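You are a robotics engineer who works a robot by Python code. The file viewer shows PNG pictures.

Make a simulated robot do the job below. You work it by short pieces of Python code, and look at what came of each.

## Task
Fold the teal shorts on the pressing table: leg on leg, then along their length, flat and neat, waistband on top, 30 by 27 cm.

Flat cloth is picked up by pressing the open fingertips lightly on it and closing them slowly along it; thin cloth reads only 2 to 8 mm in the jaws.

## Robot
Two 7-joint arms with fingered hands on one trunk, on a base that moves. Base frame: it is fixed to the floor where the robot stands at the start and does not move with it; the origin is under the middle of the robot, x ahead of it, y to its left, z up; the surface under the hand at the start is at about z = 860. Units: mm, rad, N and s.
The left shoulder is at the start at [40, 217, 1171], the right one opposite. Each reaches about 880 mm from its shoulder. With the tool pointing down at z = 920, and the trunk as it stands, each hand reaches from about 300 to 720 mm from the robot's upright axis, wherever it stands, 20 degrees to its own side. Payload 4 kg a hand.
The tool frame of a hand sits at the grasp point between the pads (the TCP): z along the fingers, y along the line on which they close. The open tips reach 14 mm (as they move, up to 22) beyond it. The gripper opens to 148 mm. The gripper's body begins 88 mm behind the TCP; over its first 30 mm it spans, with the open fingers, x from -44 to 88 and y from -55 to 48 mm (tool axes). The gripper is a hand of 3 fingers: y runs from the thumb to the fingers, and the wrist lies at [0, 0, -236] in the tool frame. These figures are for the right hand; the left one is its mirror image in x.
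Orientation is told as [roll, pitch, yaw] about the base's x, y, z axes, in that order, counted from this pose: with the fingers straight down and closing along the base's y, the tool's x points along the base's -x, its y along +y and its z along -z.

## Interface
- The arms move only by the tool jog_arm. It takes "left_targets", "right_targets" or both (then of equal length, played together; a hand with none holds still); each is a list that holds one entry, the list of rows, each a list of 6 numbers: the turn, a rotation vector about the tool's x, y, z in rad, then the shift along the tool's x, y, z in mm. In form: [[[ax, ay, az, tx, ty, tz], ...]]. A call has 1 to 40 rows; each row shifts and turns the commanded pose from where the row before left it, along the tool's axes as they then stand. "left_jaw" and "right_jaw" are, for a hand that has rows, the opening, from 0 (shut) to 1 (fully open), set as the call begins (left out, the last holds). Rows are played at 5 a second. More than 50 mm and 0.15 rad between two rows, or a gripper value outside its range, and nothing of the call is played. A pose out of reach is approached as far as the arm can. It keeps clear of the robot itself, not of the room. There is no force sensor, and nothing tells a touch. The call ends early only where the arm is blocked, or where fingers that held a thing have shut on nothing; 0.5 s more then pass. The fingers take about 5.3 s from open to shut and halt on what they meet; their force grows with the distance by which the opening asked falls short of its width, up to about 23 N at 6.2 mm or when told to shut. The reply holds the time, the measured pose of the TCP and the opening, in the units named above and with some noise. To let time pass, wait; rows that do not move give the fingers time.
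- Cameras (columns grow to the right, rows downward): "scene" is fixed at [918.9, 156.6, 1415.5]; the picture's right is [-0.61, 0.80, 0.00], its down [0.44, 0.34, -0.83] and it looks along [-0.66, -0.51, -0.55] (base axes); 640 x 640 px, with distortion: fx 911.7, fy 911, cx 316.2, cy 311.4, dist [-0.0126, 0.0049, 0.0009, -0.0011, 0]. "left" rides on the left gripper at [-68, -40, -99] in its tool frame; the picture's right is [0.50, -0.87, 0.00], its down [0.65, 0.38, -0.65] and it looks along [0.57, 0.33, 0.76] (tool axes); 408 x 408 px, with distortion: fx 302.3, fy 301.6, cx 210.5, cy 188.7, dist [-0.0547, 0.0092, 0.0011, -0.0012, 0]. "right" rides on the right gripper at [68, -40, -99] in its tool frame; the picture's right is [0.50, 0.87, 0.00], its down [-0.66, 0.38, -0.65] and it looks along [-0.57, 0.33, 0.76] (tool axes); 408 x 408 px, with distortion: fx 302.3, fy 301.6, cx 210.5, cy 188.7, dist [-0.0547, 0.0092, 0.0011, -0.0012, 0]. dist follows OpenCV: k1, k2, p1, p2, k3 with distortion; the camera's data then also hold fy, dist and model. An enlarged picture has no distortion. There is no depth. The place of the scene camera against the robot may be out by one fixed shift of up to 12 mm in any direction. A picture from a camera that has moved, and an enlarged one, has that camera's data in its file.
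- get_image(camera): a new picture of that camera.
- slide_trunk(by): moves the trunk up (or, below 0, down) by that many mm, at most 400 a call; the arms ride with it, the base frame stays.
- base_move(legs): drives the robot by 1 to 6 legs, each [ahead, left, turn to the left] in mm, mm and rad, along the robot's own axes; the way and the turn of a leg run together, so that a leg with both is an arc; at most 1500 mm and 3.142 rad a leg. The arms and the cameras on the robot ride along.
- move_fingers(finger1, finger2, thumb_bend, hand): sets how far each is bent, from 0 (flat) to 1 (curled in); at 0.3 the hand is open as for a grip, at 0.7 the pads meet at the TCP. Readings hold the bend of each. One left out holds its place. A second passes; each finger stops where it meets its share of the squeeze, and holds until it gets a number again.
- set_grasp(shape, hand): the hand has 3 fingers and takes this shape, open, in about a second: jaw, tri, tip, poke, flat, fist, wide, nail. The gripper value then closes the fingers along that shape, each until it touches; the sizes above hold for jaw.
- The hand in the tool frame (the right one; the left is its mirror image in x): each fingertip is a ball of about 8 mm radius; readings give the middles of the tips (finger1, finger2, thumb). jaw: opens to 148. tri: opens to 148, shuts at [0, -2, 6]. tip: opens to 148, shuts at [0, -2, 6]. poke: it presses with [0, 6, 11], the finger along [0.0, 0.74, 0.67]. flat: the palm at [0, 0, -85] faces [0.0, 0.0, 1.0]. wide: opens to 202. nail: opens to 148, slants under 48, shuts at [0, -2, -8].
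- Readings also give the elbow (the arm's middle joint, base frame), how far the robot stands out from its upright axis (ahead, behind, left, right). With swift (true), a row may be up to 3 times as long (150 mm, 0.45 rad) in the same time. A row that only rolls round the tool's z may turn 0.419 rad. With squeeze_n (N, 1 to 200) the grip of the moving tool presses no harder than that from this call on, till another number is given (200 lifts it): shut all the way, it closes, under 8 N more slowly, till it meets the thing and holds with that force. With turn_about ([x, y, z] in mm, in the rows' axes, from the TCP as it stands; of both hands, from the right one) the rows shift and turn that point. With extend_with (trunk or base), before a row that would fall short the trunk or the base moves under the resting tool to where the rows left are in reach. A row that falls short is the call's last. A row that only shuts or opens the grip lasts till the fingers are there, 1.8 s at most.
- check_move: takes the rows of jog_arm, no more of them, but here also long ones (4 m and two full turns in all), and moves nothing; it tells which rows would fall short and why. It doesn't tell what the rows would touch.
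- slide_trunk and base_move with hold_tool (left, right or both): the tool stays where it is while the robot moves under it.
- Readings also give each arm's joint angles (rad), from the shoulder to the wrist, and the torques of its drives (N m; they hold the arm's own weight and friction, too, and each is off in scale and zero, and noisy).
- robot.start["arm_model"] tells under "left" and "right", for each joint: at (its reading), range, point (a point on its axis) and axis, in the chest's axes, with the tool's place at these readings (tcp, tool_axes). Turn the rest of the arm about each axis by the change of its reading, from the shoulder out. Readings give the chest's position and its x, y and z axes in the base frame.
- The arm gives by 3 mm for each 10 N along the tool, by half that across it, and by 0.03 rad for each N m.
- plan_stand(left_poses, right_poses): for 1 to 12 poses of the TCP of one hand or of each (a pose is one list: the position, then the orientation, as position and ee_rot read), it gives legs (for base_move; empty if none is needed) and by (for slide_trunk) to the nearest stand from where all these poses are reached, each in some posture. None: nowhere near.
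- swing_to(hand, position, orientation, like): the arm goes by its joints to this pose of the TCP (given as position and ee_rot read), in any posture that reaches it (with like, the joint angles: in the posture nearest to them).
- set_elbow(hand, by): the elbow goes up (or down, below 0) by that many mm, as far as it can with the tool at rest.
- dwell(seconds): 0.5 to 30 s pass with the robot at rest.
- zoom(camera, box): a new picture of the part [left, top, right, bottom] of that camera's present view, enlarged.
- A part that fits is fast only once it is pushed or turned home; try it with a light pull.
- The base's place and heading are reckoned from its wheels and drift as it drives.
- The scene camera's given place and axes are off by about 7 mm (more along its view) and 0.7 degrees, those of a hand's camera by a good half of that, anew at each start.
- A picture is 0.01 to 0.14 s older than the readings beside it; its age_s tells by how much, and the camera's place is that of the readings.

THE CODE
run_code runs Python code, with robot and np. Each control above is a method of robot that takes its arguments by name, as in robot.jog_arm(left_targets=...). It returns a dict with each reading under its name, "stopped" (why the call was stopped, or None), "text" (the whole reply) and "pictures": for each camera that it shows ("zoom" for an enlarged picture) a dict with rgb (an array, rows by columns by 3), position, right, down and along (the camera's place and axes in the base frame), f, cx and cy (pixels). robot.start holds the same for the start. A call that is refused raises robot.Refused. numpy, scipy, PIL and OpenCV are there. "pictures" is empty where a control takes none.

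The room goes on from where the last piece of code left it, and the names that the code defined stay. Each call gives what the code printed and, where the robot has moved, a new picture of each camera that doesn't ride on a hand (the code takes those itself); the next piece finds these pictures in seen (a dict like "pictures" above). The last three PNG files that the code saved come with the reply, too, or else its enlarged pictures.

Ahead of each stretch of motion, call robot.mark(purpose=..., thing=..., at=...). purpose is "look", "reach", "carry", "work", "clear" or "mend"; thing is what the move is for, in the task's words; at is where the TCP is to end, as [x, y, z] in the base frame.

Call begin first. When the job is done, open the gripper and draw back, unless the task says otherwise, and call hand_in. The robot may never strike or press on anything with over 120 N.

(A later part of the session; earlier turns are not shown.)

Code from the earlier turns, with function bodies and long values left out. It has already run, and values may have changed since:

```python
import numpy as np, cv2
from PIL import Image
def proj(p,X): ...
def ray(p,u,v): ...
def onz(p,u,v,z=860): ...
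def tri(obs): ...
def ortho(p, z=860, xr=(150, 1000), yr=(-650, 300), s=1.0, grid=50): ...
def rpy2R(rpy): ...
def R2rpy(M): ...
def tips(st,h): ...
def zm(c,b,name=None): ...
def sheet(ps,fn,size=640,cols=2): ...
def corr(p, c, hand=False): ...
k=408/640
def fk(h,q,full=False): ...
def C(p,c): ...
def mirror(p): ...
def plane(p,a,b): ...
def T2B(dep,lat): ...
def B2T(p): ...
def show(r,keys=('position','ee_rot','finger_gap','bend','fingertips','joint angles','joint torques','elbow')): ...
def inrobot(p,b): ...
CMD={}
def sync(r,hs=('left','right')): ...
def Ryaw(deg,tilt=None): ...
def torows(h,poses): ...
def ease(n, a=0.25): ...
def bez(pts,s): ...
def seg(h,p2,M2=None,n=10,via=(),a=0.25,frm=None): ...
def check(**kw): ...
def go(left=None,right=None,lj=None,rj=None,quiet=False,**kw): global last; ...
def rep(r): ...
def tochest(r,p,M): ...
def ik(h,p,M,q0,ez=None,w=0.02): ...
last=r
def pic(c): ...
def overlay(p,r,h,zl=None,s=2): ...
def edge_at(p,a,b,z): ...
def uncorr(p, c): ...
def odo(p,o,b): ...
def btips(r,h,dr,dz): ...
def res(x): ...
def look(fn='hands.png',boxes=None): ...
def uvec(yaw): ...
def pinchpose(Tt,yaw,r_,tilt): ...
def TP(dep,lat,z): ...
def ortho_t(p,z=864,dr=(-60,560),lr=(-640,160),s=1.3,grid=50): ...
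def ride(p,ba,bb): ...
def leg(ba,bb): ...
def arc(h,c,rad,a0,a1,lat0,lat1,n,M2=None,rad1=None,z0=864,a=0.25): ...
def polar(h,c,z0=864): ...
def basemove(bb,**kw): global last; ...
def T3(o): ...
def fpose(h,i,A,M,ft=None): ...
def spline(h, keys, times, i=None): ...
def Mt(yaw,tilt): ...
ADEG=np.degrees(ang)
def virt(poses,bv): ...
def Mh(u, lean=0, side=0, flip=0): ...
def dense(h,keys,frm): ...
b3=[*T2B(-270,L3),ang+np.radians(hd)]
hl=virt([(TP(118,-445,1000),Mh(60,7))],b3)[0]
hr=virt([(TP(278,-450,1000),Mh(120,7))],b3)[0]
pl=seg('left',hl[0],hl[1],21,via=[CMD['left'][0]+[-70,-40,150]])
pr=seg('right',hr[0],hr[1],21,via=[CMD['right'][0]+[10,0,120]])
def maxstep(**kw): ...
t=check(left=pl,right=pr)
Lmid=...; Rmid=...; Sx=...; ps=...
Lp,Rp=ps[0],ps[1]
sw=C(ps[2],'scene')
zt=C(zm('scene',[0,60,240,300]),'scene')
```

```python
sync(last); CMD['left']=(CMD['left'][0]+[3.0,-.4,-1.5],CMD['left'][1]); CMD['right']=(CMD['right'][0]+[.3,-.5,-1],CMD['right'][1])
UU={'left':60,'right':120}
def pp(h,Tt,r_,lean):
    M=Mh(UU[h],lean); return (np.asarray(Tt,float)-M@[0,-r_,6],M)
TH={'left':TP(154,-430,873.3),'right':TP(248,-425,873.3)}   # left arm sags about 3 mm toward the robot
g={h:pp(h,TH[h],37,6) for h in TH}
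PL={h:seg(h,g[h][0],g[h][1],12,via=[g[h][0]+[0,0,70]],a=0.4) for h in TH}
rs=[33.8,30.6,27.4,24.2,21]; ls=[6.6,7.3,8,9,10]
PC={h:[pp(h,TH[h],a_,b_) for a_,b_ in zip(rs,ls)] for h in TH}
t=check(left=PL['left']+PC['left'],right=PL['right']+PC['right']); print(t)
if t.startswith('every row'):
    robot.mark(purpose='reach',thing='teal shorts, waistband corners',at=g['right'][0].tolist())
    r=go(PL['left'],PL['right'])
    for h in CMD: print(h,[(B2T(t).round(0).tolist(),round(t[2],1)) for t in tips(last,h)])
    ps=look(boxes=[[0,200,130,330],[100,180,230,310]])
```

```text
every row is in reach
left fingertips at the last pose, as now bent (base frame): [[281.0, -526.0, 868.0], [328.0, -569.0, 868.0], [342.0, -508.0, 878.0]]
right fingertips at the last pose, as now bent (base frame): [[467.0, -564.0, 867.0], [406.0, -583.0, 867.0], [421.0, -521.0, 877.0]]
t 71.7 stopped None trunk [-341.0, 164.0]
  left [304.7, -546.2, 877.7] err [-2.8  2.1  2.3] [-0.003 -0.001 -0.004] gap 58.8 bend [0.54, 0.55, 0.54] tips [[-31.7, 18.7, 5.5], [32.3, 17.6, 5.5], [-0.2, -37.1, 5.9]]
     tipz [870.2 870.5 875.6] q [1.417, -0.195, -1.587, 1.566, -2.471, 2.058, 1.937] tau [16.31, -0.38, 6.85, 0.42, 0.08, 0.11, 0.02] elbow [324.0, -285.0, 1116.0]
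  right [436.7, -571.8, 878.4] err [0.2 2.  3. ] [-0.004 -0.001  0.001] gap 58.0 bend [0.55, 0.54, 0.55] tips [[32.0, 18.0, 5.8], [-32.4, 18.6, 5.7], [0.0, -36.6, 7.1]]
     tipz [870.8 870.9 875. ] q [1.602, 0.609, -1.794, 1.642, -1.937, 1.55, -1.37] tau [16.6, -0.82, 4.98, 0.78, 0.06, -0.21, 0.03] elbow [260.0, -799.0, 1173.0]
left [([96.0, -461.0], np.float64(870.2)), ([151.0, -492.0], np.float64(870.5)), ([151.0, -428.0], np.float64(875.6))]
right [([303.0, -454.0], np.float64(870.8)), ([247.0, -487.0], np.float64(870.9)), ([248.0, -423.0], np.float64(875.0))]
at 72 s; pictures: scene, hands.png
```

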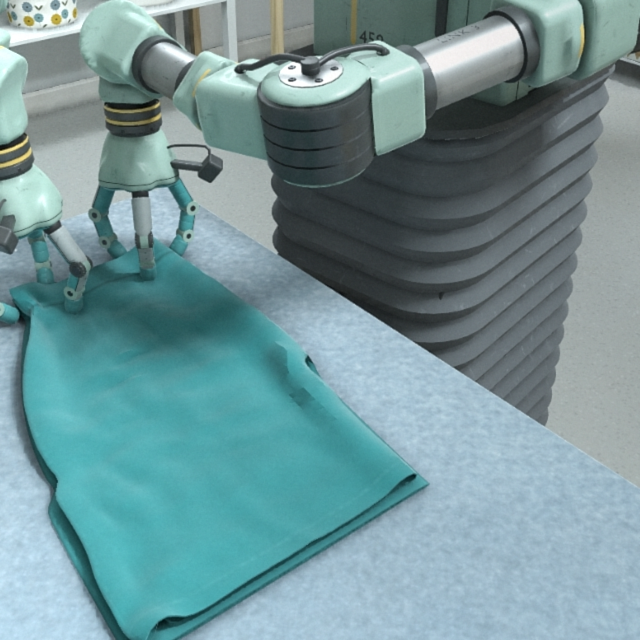

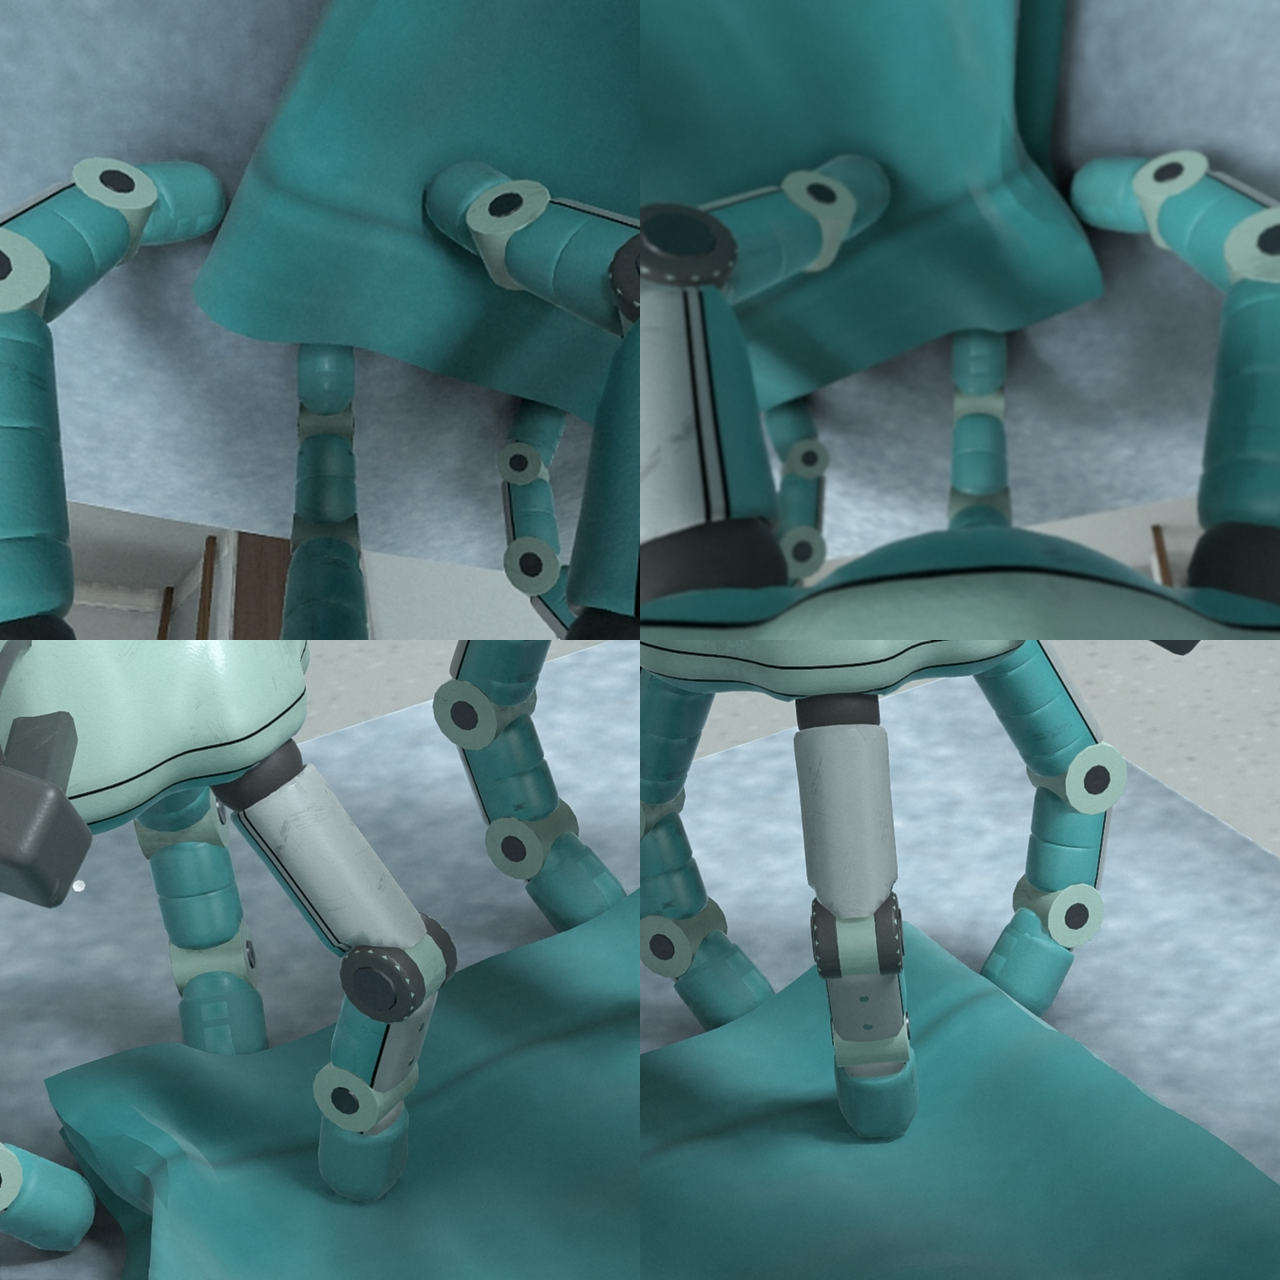

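```python
TH['right'][2]+=0.5
PC={h:[pp(h,TH[h],a_,b_) for a_,b_ in zip(rs,ls)] for h in TH}
robot.mark(purpose='reach',thing='teal shorts, pinch the waistband corners',at=PC['right'][-1][0].tolist())
r=go(PC['left'],PC['right'],lj=30/148,rj=30/148)
for h in CMD: print(h,[(B2T(t).round(0).tolist(),round(t[2],1)) for t in tips(last,h)])
ps=look(boxes=[[0,215,130,345],[90,190,220,320]])
```

```text
t 73.3 stopped None trunk [-341.0, 164.0]
  left [315.6, -535.0, 877.5] err [-2.7  1.9  1.9] [-0.004  0.001 -0.006] gap 21.6 bend [0.69, 0.69, 0.64] tips [[-10.6, 6.3, 3.2], [9.6, 6.3, 3.4], [0.4, -15.0, 4.5]]
     tipz [873.3 873.1 875.6] q [1.45, -0.197, -1.628, 1.564, -2.484, 2.079, 1.932] tau [16.85, -0.05, 6.66, 0.21, -0.21, 0.02, 0.05] elbow [325.0, -286.0, 1125.0]
  right [431.9, -557.1, 877.8] err [-0.1  1.7  1.7] [-0.001  0.002  0.001] gap 22.0 bend [0.68, 0.69, 0.65] tips [[10.9, 7.0, 3.3], [-11.3, 6.4, 3.1], [0.5, -13.7, 4.7]]
     tipz [873.3 873.7 875.5] q [1.573, 0.616, -1.754, 1.641, -1.89, 1.524, -1.379] tau [16.98, -0.27, 5.75, 0.93, 0.16, -0.14, -0.01] elbow [258.0, -801.0, 1164.0]
left [([128.0, -447.0], np.float64(873.3)), ([146.0, -457.0], np.float64(873.1)), ([148.0, -434.0], np.float64(875.6))]
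right [([271.0, -442.0], np.float64(873.3)), ([251.0, -453.0], np.float64(873.7)), ([252.0, -430.0], np.float64(875.5))]
at 74 s; pictures: scene, hands.png
```

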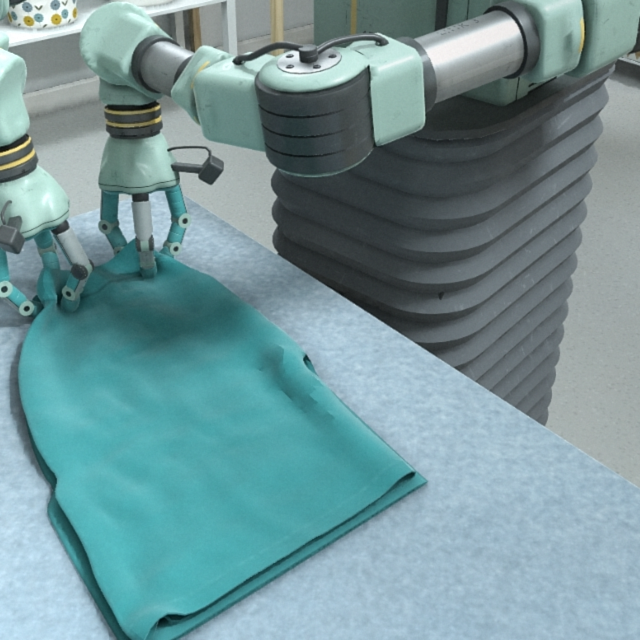

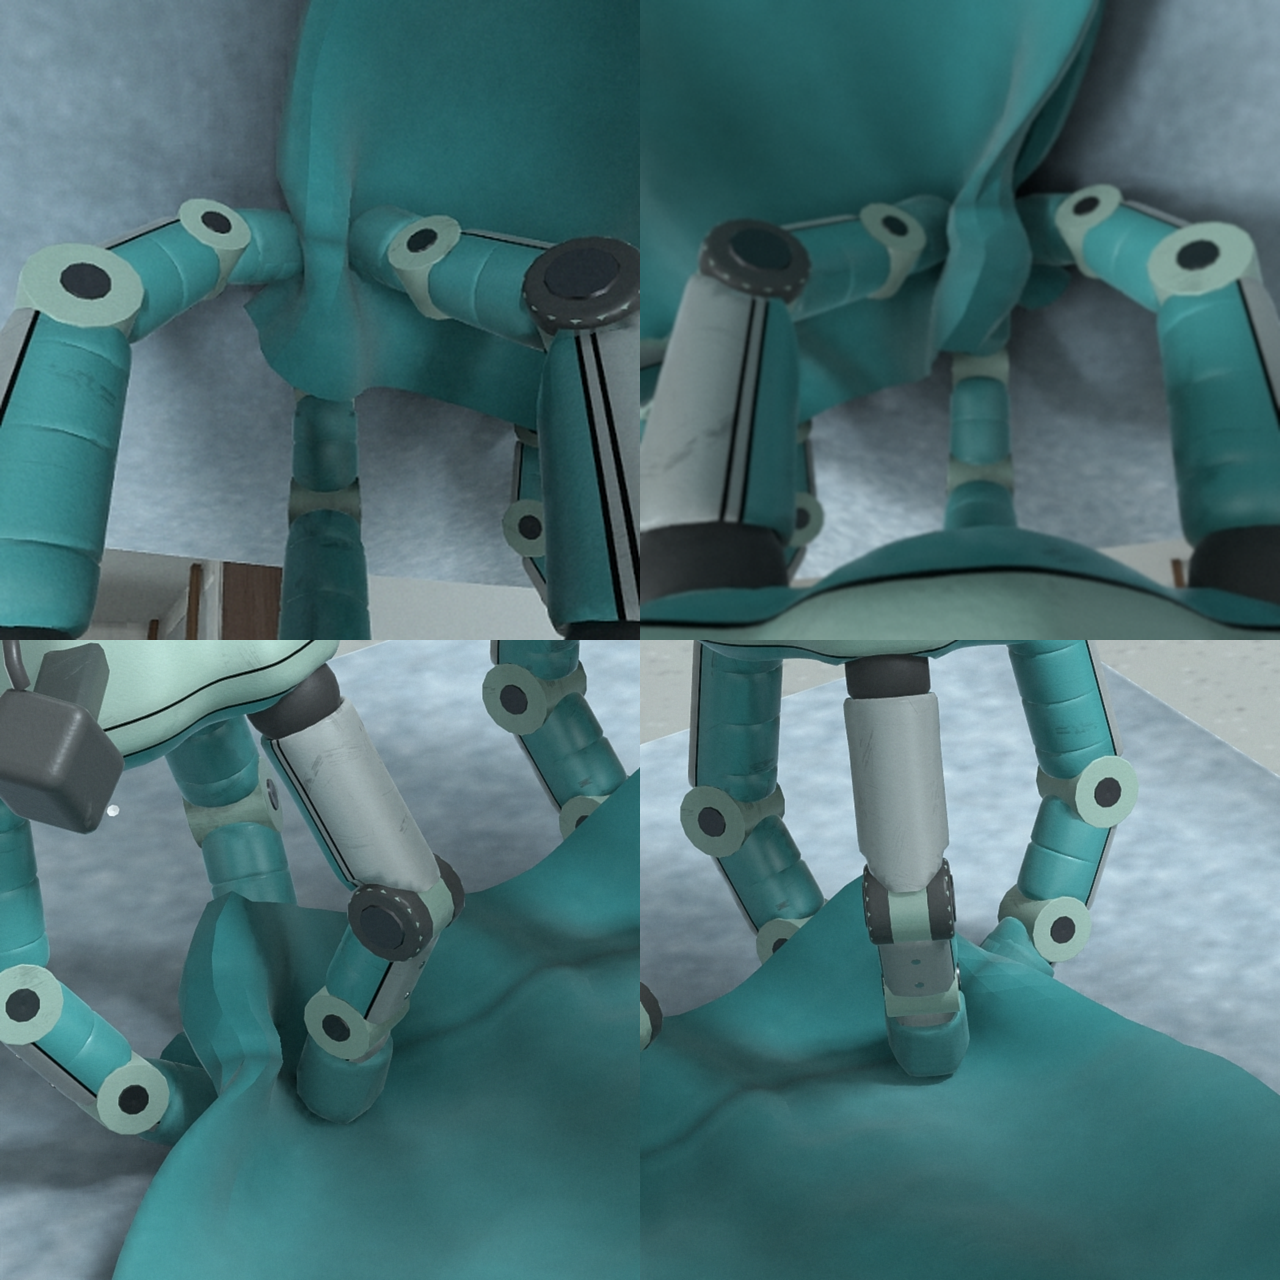

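```python
PP={h:[(CMD[h][0]+uvec(UU[h]+90+ADEG)*d,CMD[h][1]) for d in (.7,1.4,2,2)] for h in CMD}
r=go(PP['left'],PP['right'],lj=0,rj=0)
print(B2T(CMD['left'][0]),B2T(CMD['right'][0]))
pl=seg('left',TP(143,-428,940),Mh(60,4,-3,0),6,via=[TP(144,-442,910)]); pr=seg('right',TP(258,-424,940),Mh(120,4,3,0),6,via=[TP(257,-438,910)])
t=check(left=pl,right=pr); print(t)
if t.startswith('every row'):
    robot.mark(purpose='work',thing='teal shorts, fold along their length',at=pr[-1][0].tolist())
    r=go(pl,pr)
    ps=look(boxes=[[0,160,200,360],[90,150,290,350]])
```

```text
t 75.1 stopped None trunk [-341.0, 164.0]
  left [316.9, -533.5, 877.3] err [-2.7  1.9  1.7] [-0.004  0.001 -0.004] gap 19.2 bend [0.71, 0.71, 0.66] tips [[-8.4, 5.1, 2.5], [8.0, 5.5, 1.8], [0.1, -12.8, 3.1]]
     tipz [874.  874.6 876.4] q [1.45, -0.194, -1.628, 1.567, -2.482, 2.077, 1.93] tau [17.13, 0.29, 6.86, 0.08, -0.17, 0.02, 0.02] elbow [326.0, -284.0, 1125.0]
  right [431.3, -555.4, 877.7] err [-0.1  1.5  1.6] [0.    0.    0.003] gap 19.2 bend [0.71, 0.7, 0.66] tips [[7.4, 6.3, 2.2], [-8.8, 5.6, 1.9], [0.2, -10.8, 3.4]]
     tipz [874.4 874.9 876.2] q [1.571, 0.613, -1.754, 1.644, -1.89, 1.522, -1.372] tau [17.71, -1.26, 5.24, 0.78, 0.27, 0.05, -0.05] elbow [259.0, -800.0, 1164.0]
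[ 144.139 -447.08 ] [ 257.861 -442.08 ]
every row is in reach
left fingertips at the last pose, as now bent (base frame): [[311.0, -512.0, 939.0], [323.0, -523.0, 941.0], [329.0, -506.0, 940.0]]
right fingertips at the last pose, as now bent (base frame): [[445.0, -541.0, 938.0], [428.0, -545.0, 939.0], [432.0, -527.0, 939.0]]
t 76.8 stopped None trunk [-341.0, 164.0]
  left [321.0, -514.2, 941.4] err [-1.9  2.4  1.4] [ 0.002  0.002 -0.002] gap 19.2 bend [0.71, 0.71, 0.66] tips [[-8.4, 5.1, 2.5], [6.7, 4.2, 1.6], [0.1, -12.8, 3.1]]
     tipz [938.1 939.7 939.5] q [1.538, -0.089, -1.506, 1.698, -2.407, 2.112, 1.929] tau [18.25, 0.17, 7.58, -0.34, 0.1, 0.19, -0.04] elbow [339.0, -247.0, 1160.0]
  right [435.7, -537.2, 940.3] err [-0.1  2.1  0.3] [ 0.003 -0.003  0.001] gap 19.2 bend [0.71, 0.7, 0.66] tips [[7.4, 6.3, 2.2], [-8.8, 5.6, 1.9], [0.2, -10.8, 3.4]]
     tipz [937.2 938.2 938. ] q [1.717, 0.524, -1.773, 1.614, -1.861, 1.682, -1.377] tau [19.92, -0.8, 6.46, -0.51, 0.02, 0.04, -0.1] elbow [274.0, -772.0, 1212.0]
at 77 s; pictures: scene, hands.png
```

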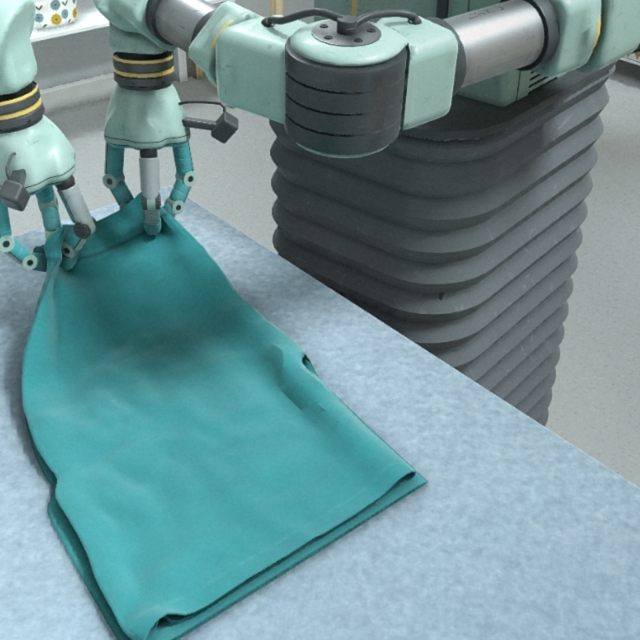

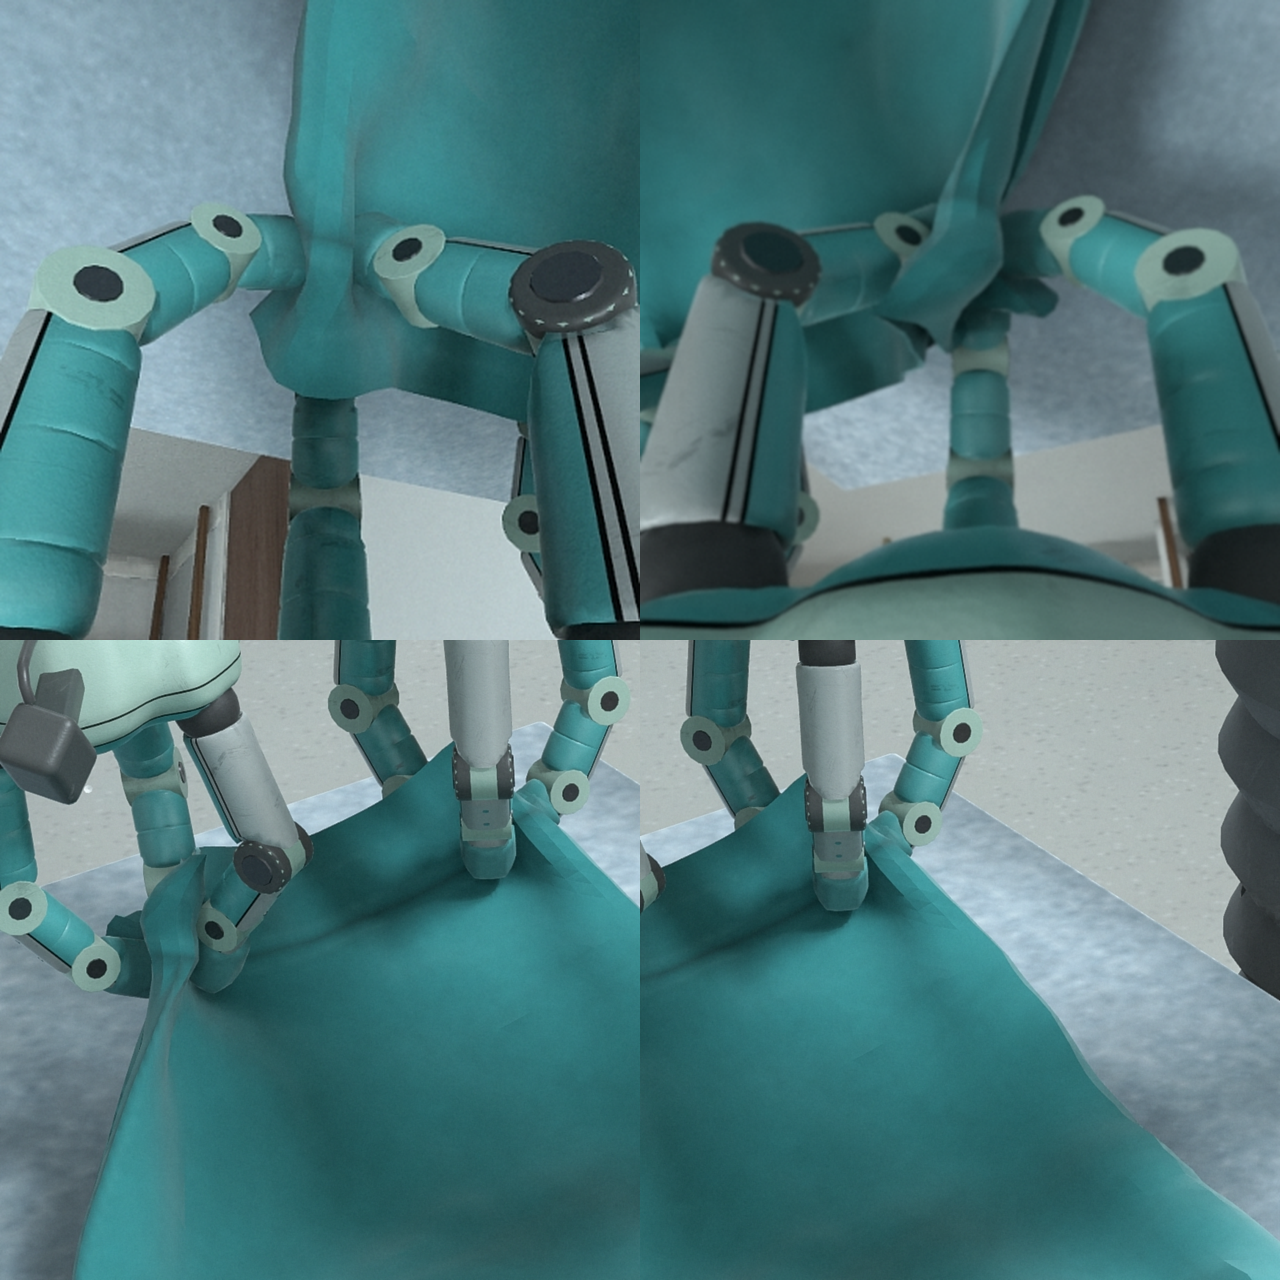

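```python
pl=seg('left',TP(143,-385,995),Mh(60,0,-7,10),7,via=[TP(143,-415,975)]); pr=seg('right',TP(260,-382,995),Mh(120,0,7,10),7,via=[TP(259,-412,975)])
t=check(left=pl,right=pr); print(t)
if t.startswith('every row'):
    robot.mark(purpose='work',thing='teal shorts, fold along their length',at=pr[-1][0].tolist())
    r=go(pl,pr)
    Sa=pic('scene')
    b4=[*T2B(-268,-148),last['robot x, y, heading'][2]]
    robot.mark(purpose='work',thing='teal shorts, fold along their length',at=TP(264,-150,995).tolist())
    r=basemove(b4)
    print([B2T(last[h+'_position']) for h in CMD])
    Sx=pic('scene'); Image.fromarray(Sa['rgb']).save('before.png')
    ps=look(boxes=[[0,330,240,570],[200,280,440,520]])
```

```text
every row is in reach
left fingertips at the last pose, as now bent (base frame): [[321.0, -471.0, 994.0], [333.0, -481.0, 997.0], [339.0, -465.0, 993.0]]
right fingertips at the last pose, as now bent (base frame): [[456.0, -501.0, 993.0], [440.0, -504.0, 996.0], [444.0, -487.0, 992.0]]
t 78.8 stopped None trunk [-341.0, 164.0]
  left [330.8, -472.4, 996.9] err [-2.1  2.4  1.9] [ 0.001  0.004 -0.002] gap 19.2 bend [0.71, 0.71, 0.66] tips [[-8.4, 5.1, 2.5], [7.9, 5.3, 1.6], [0.2, -10.7, 2.7]]
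     tipz [993.4 997.3 993.3] q [1.511, 0.152, -1.299, 1.932, -2.353, 2.049, 1.951] tau [17.87, 0.5, 7.23, -0.83, -0.01, -0.04, 0.01] elbow [349.0, -159.0, 1156.0]
  right [447.8, -496.5, 995.7] err [0.4 2.4 0.7] [ 0.001 -0.002 -0.   ] gap 19.2 bend [0.71, 0.7, 0.66] tips [[7.4, 6.3, 2.2], [-8.8, 5.6, 1.9], [0.2, -10.8, 3.4]]
     tipz [992.7 996.  991.4] q [1.871, 0.236, -1.895, 1.349, -1.819, 1.955, -1.518] tau [20.83, -0.11, 5.83, -1.64, -0.04, 0.07, 0.02] elbow [300.1, -674.0, 1267.0]
base [-13.5, -150.0, -0.064] [-269.059 -149.059]
t 81.4 stopped None trunk [-340.0, 165.0]
  left [389.5, -247.8, 996.5] err [0.1 4.1 1.5] [0.001 0.004 0.   ] gap 19.2 bend [0.71, 0.71, 0.66] tips [[-8.4, 5.1, 2.5], [7.9, 5.3, 1.6], [0.2, -10.7, 2.7]]
     tipz [993.  996.9 992.9] q [1.511, 0.15, -1.3, 1.93, -2.353, 2.049, 1.953] tau [18.34, 0.1, 7.32, -0.51, -0.07, -0.09, 0.0] elbow [408.0, 66.0, 1156.0]
  right [506.5, -272.1, 995.9] err [2.6 4.1 0.9] [ 0.  0. -0.] gap 19.2 bend [0.71, 0.7, 0.66] tips [[7.4, 6.3, 2.2], [-8.8, 5.6, 1.9], [0.2, -10.8, 3.4]]
     tipz [992.9 996.2 991.6] q [1.871, 0.234, -1.897, 1.346, -1.817, 1.958, -1.522] tau [20.62, 0.46, 5.5, -1.42, -0.1, -0.01, 0.0] elbow [359.0, -449.0, 1267.0]
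[array([ 145.634, -151.078]), array([ 265.082, -147.682])]
at 82 s; pictures: scene, before.png, hands.png
```

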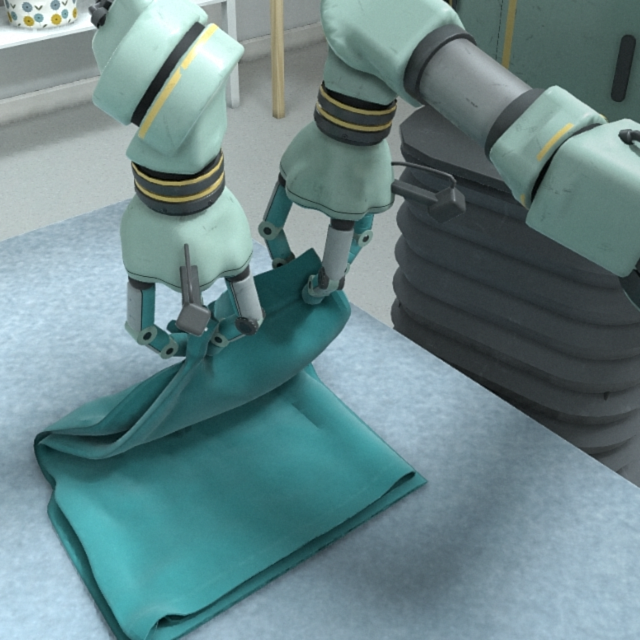

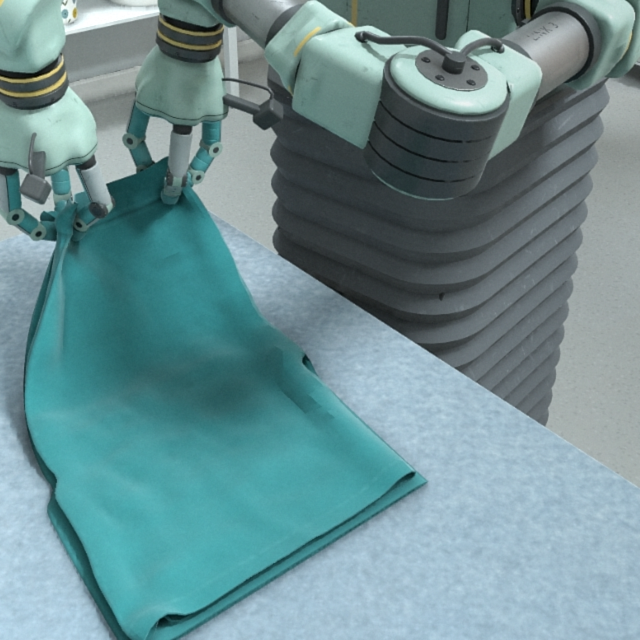

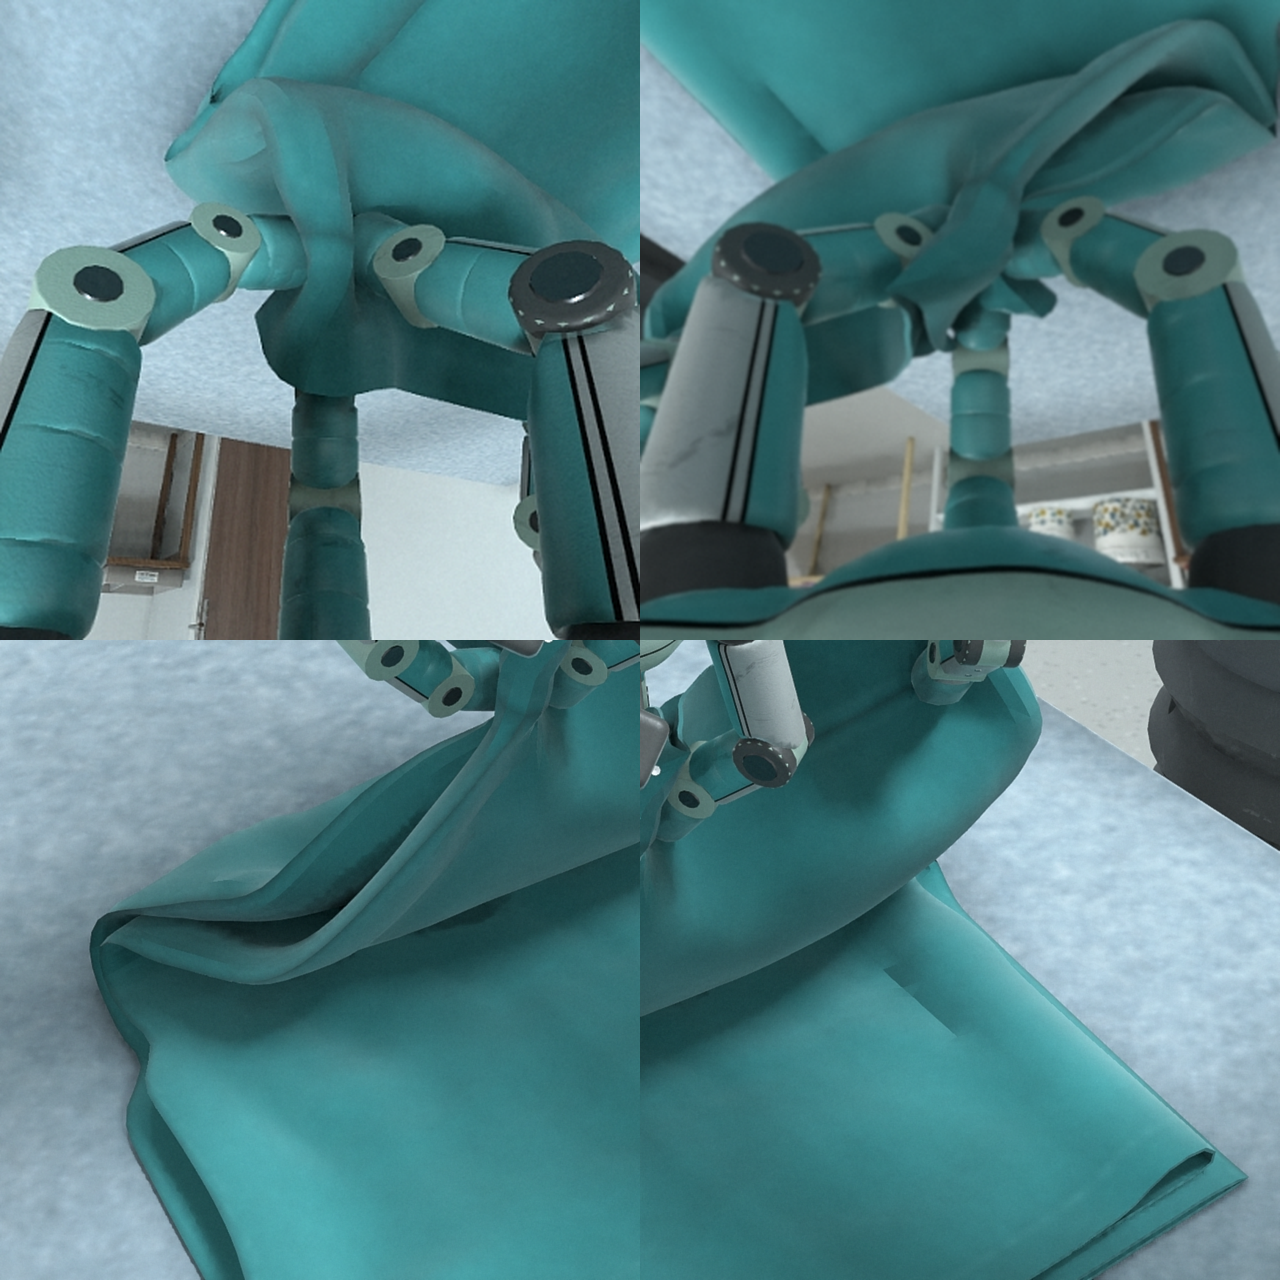

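```python
Lp,Rp=ps[0],ps[1]; sf=C(ps[2],'scene')
print('far apex',T3([(sf,98,280),(Rp,638*k,135*k)]))
for z in (870,878,886):
    print(z,'scene',[B2T(onz(sf,u,v,z)).round(0).tolist() for u,v in((97,280),(160,236),(250,185),(335,152))],'R',[B2T(onz(Rp,u*k,v*k,z)).round(0).tolist() for u,v in((636,140),(590,165),(520,188))],'L',[B2T(onz(Lp,u*k,v*k,z)).round(0).tolist() for u,v in((166,160),(185,195))])
Image.fromarray(np.hstack([ortho_t(Lp,z=876,dr=(60,420),lr=(-320,-100),s=2.3,grid=20),ortho_t(Rp,z=876,dr=(60,420),lr=(-320,-100),s=2.3,grid=20),ortho_t(Sx,z=876,dr=(60,420),lr=(-320,-100),s=2.3,grid=20)])).save('top.png')
```

```text
far apex (array([ 371.5, -244.6]), np.float64(884.5), array([1.2, 1.2]))
870 scene [[366.0, -260.0], [340.0, -267.0], [303.0, -272.0], [271.0, -269.0]] R [[375.0, -262.0], [352.0, -268.0], [314.0, -265.0]] L [[105.0, -241.0], [121.0, -260.0]]
878 scene [[369.0, -250.0], [343.0, -257.0], [307.0, -262.0], [276.0, -260.0]] R [[373.0, -255.0], [350.0, -260.0], [314.0, -258.0]] L [[105.0, -235.0], [120.0, -252.0]]
886 scene [[372.0, -241.0], [347.0, -248.0], [311.0, -253.0], [280.0, -250.0]] R [[371.0, -247.0], [349.0, -252.0], [314.0, -250.0]] L [[105.0, -228.0], [119.0, -245.0]]
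at 82 s; pictures: top.png
```

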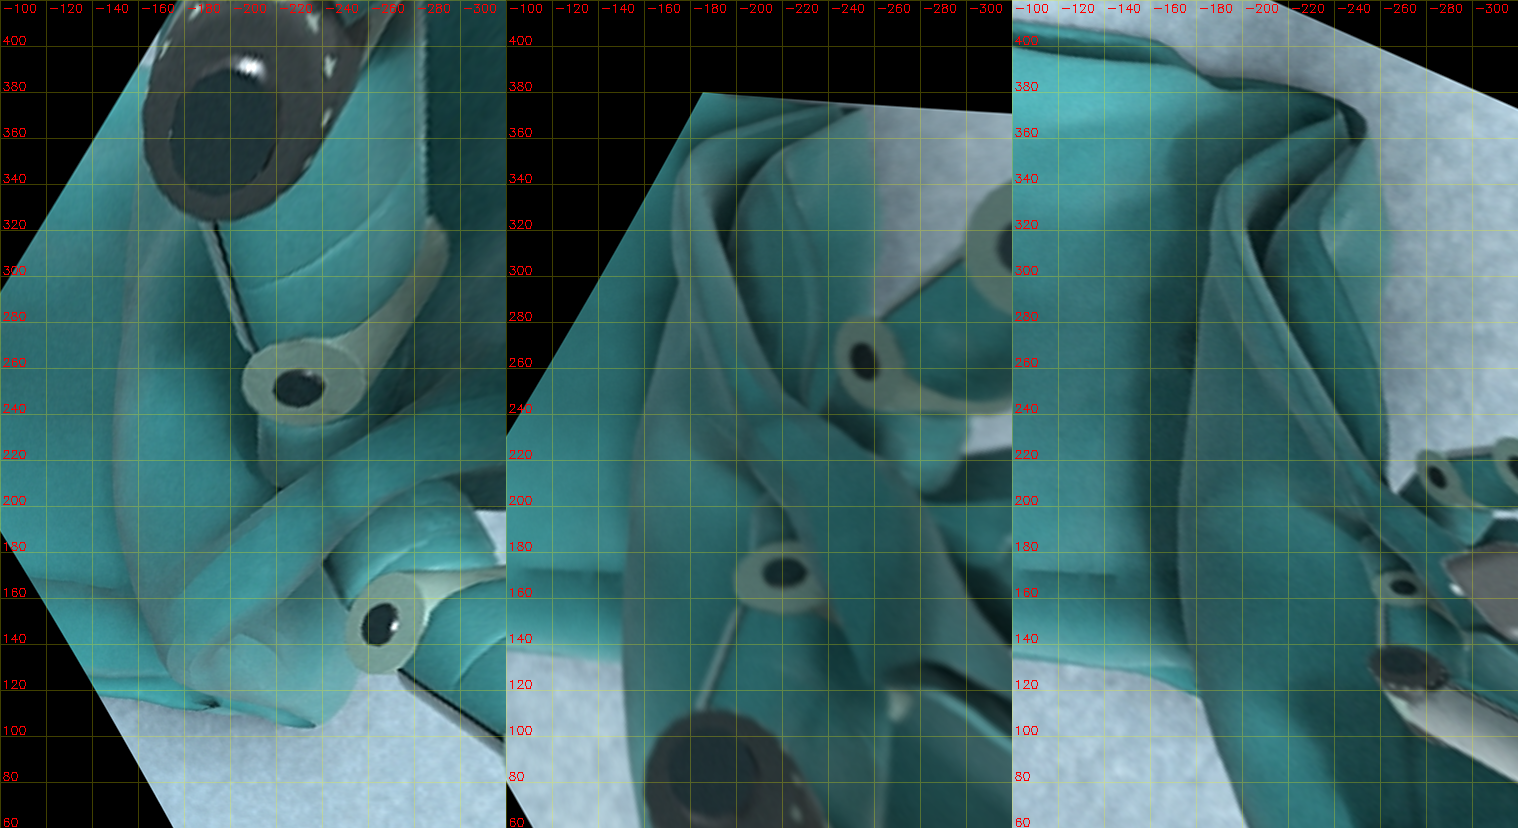

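```python
sync(last); CMD['left']=(CMD['left'][0]+[2.2,-2,-1.6],CMD['left'][1]); CMD['right']=(CMD['right'][0]+[-.3,-2,-.8],CMD['right'][1])
pl=seg('left',TP(151,-140,925),Mh(60,0,-9,28),11,via=[TP(149,-172,960)]); pr=seg('right',TP(267,-138,925),Mh(120,0,4,28),11,via=[TP(265,-168,960)])
t=check(left=pl+[(TP(154,-105,905),Mh(60,0,-9,35))],right=pr+[(TP(270,-105,905),Mh(120,0,3,35))]); print(t)
if t.startswith('every row'):
    robot.mark(purpose='work',thing='teal shorts, lay the waistband on top',at=pr[-1][0].tolist())
    r=go(pl,pr)
    Sx=pic('scene')
    ps=look(boxes=[[0,330,240,570],[200,280,440,520]])
    Image.fromarray(np.hstack([ortho_t(p_,z=878,dr=(60,420),lr=(-320,-40),s=1.9,grid=20) for p_ in (ps[0],ps[1],Sx)])).save('top.png')
```

```text
every row is in reach
left fingertips at the last pose, as now bent (base frame): [[397.0, -203.0, 904.0], [409.0, -210.0, 911.0], [414.0, -198.0, 900.0]]
right fingertips at the last pose, as now bent (base frame): [[530.0, -235.0, 904.0], [514.0, -237.0, 909.0], [517.0, -223.0, 898.0]]
t 85.1 stopped None trunk [-340.0, 165.0]
  left [395.5, -236.2, 926.4] err [-1.8  2.1  1.4] [ 0.001 -0.004  0.003] gap 18.8 bend [0.71, 0.71, 0.66] tips [[-8.4, 5.1, 2.5], [7.9, 5.3, 1.6], [0.2, -10.7, 2.7]]
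     tipz [922.9 929.6 920.5] q [1.161, 0.351, -1.19, 2.08, -2.454, 1.742, 1.976] tau [17.57, -0.37, 6.66, 0.75, -0.15, -0.34, 0.04] elbow [375.0, 141.0, 1039.0]
  right [510.5, -260.9, 925.4] err [-0.1  2.2  0.4] [-0.001 -0.004  0.   ] gap 19.2 bend [0.71, 0.7, 0.66] tips [[7.4, 6.3, 2.2], [-9.0, 6.5, 2.2], [0.2, -10.8, 3.4]]
     tipz [923.7 928.5 918.3] q [1.784, -0.024, -2.115, 1.161, -1.916, 2.033, -1.532] tau [21.02, 1.41, 4.41, -1.37, -0.28, 0.14, 0.05] elbow [375.0, -358.0, 1231.0]
at 85 s; pictures: scene, hands.png, top.png
```

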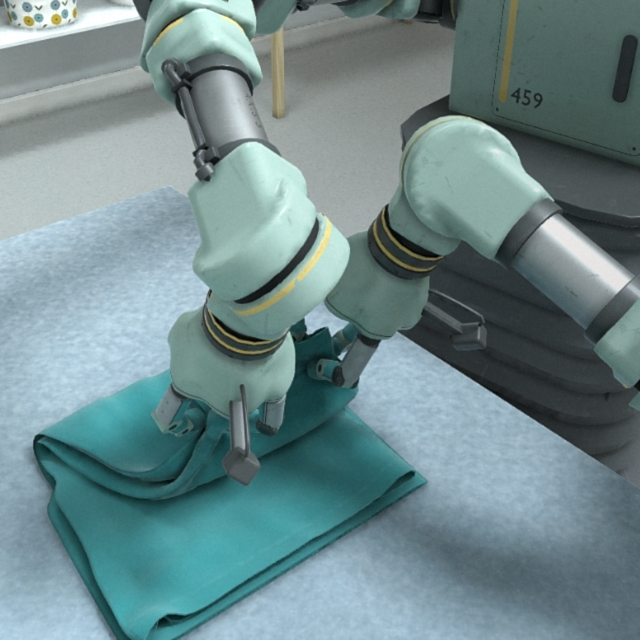

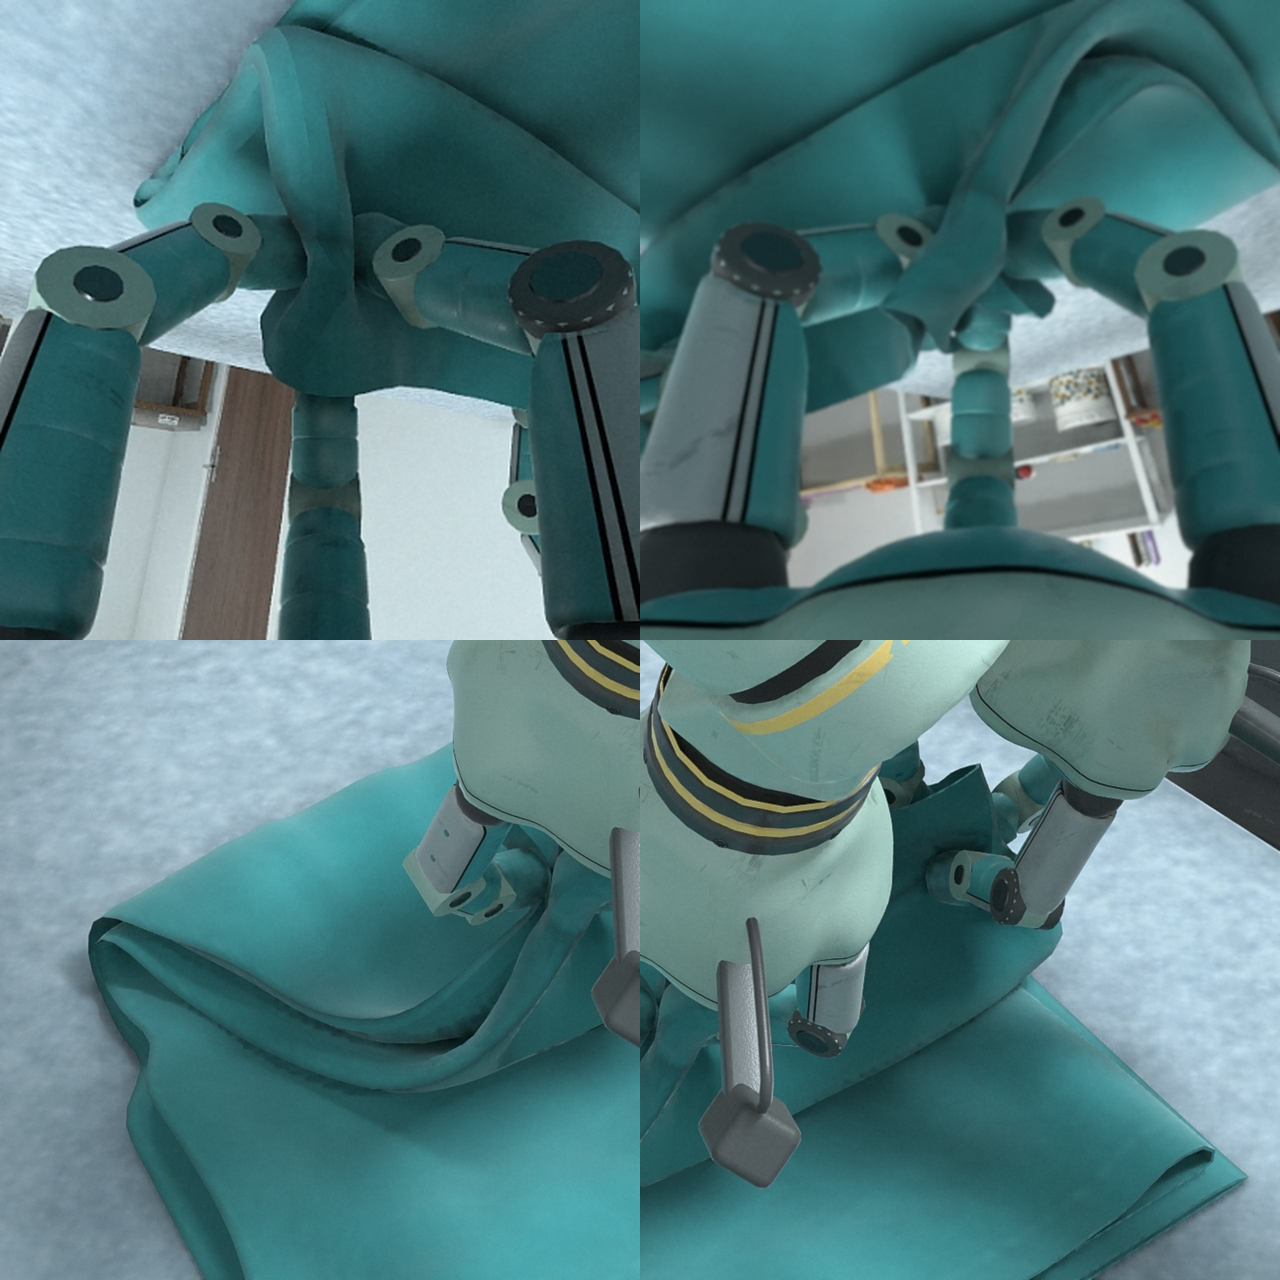

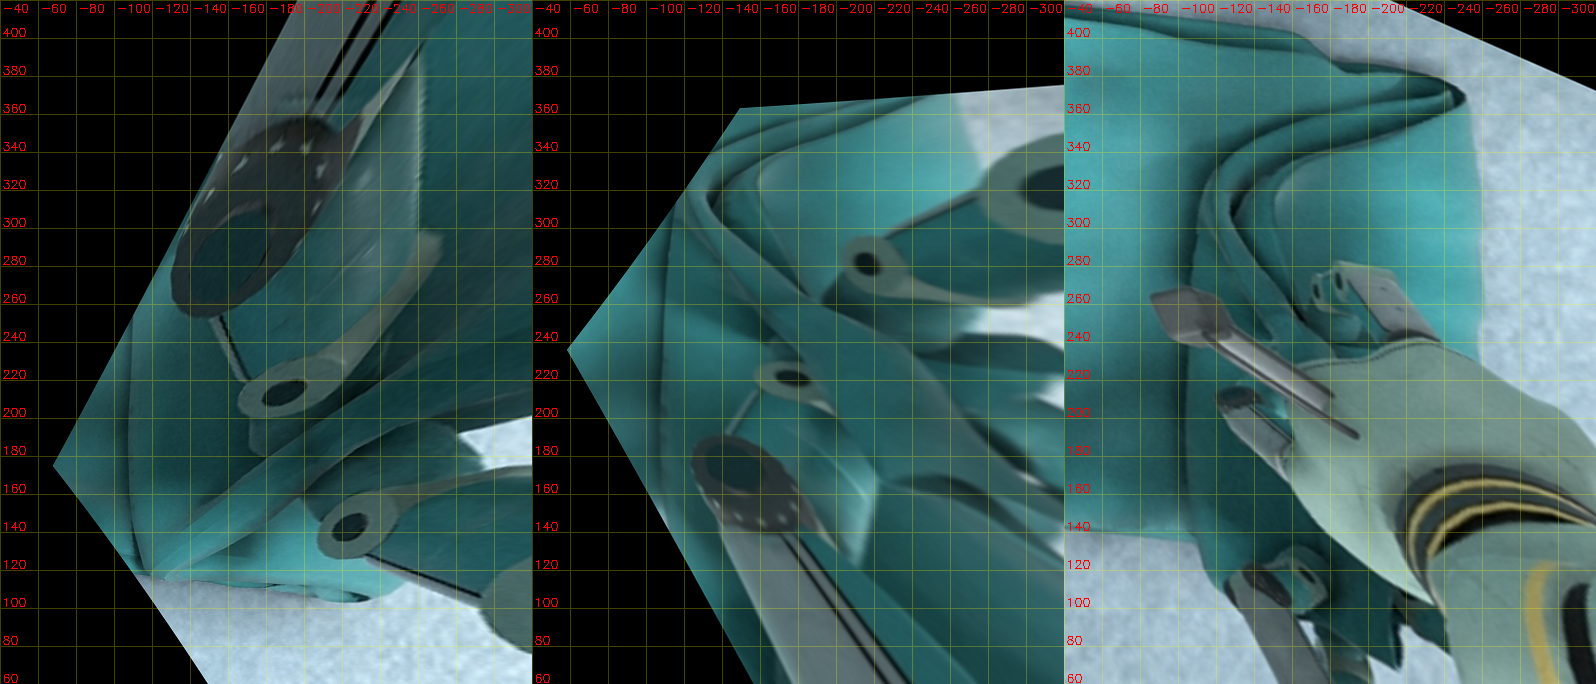

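```python
pl=seg('left',TP(154,-88,912),Mh(60,0,-9,33),7); pr=seg('right',TP(270,-86,912),Mh(120,0,2,33),7)
t=check(left=pl,right=pr); print(t)
if t.startswith('every row'):
    robot.mark(purpose='work',thing='teal shorts, lay the waistband on top',at=pr[-1][0].tolist())
    r=go(pl,pr)
    Sx=pic('scene')
    ps=look(boxes=[[0,330,240,570],[220,320,460,560]])
    Image.fromarray(np.hstack([ortho_t(p_,z=878,dr=(60,420),lr=(-300,-20),s=1.9,grid=20) for p_ in (ps[0],ps[1],Sx)])).save('top.png')
```

```text
every row is in reach
left fingertips at the last pose, as now bent (base frame): [[400.0, -186.0, 911.0], [412.0, -194.0, 918.0], [418.0, -181.0, 907.0]]
right fingertips at the last pose, as now bent (base frame): [[535.0, -216.0, 911.0], [519.0, -219.0, 916.0], [522.0, -204.0, 905.0]]
t 86.9 stopped None trunk [-340.0, 165.0]
  left [410.3, -186.6, 913.8] err [-1.9  1.8  1.8] [ 0.001 -0.     0.003] gap 18.8 bend [0.71, 0.71, 0.66] tips [[-8.4, 5.1, 2.5], [7.9, 5.3, 1.6], [0.2, -10.7, 2.7]]
     tipz [910.6 917.7 907.3] q [1.049, 0.52, -1.093, 2.101, -2.346, 1.625, 1.854] tau [16.08, 2.1, 6.65, 1.29, 0.13, -0.22, 0.02] elbow [345.0, 202.0, 1016.0]
  right [525.5, -211.3, 912.5] err [-0.   1.9  0.5] [ 0.002  0.002 -0.003] gap 19.2 bend [0.71, 0.7, 0.66] tips [[7.4, 6.3, 2.2], [-9.0, 6.5, 2.2], [-0.1, -10.9, 1.7]]
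     tipz [911.3 916.3 906.1] q [1.698, -0.253, -2.176, 0.824, -1.995, 2.173, -1.714] tau [20.15, 1.24, 3.56, -2.15, -0.38, 0.04, -0.01] elbow [368.0, -277.0, 1196.0]
at 87 s; pictures: scene, hands.png, top.png
```

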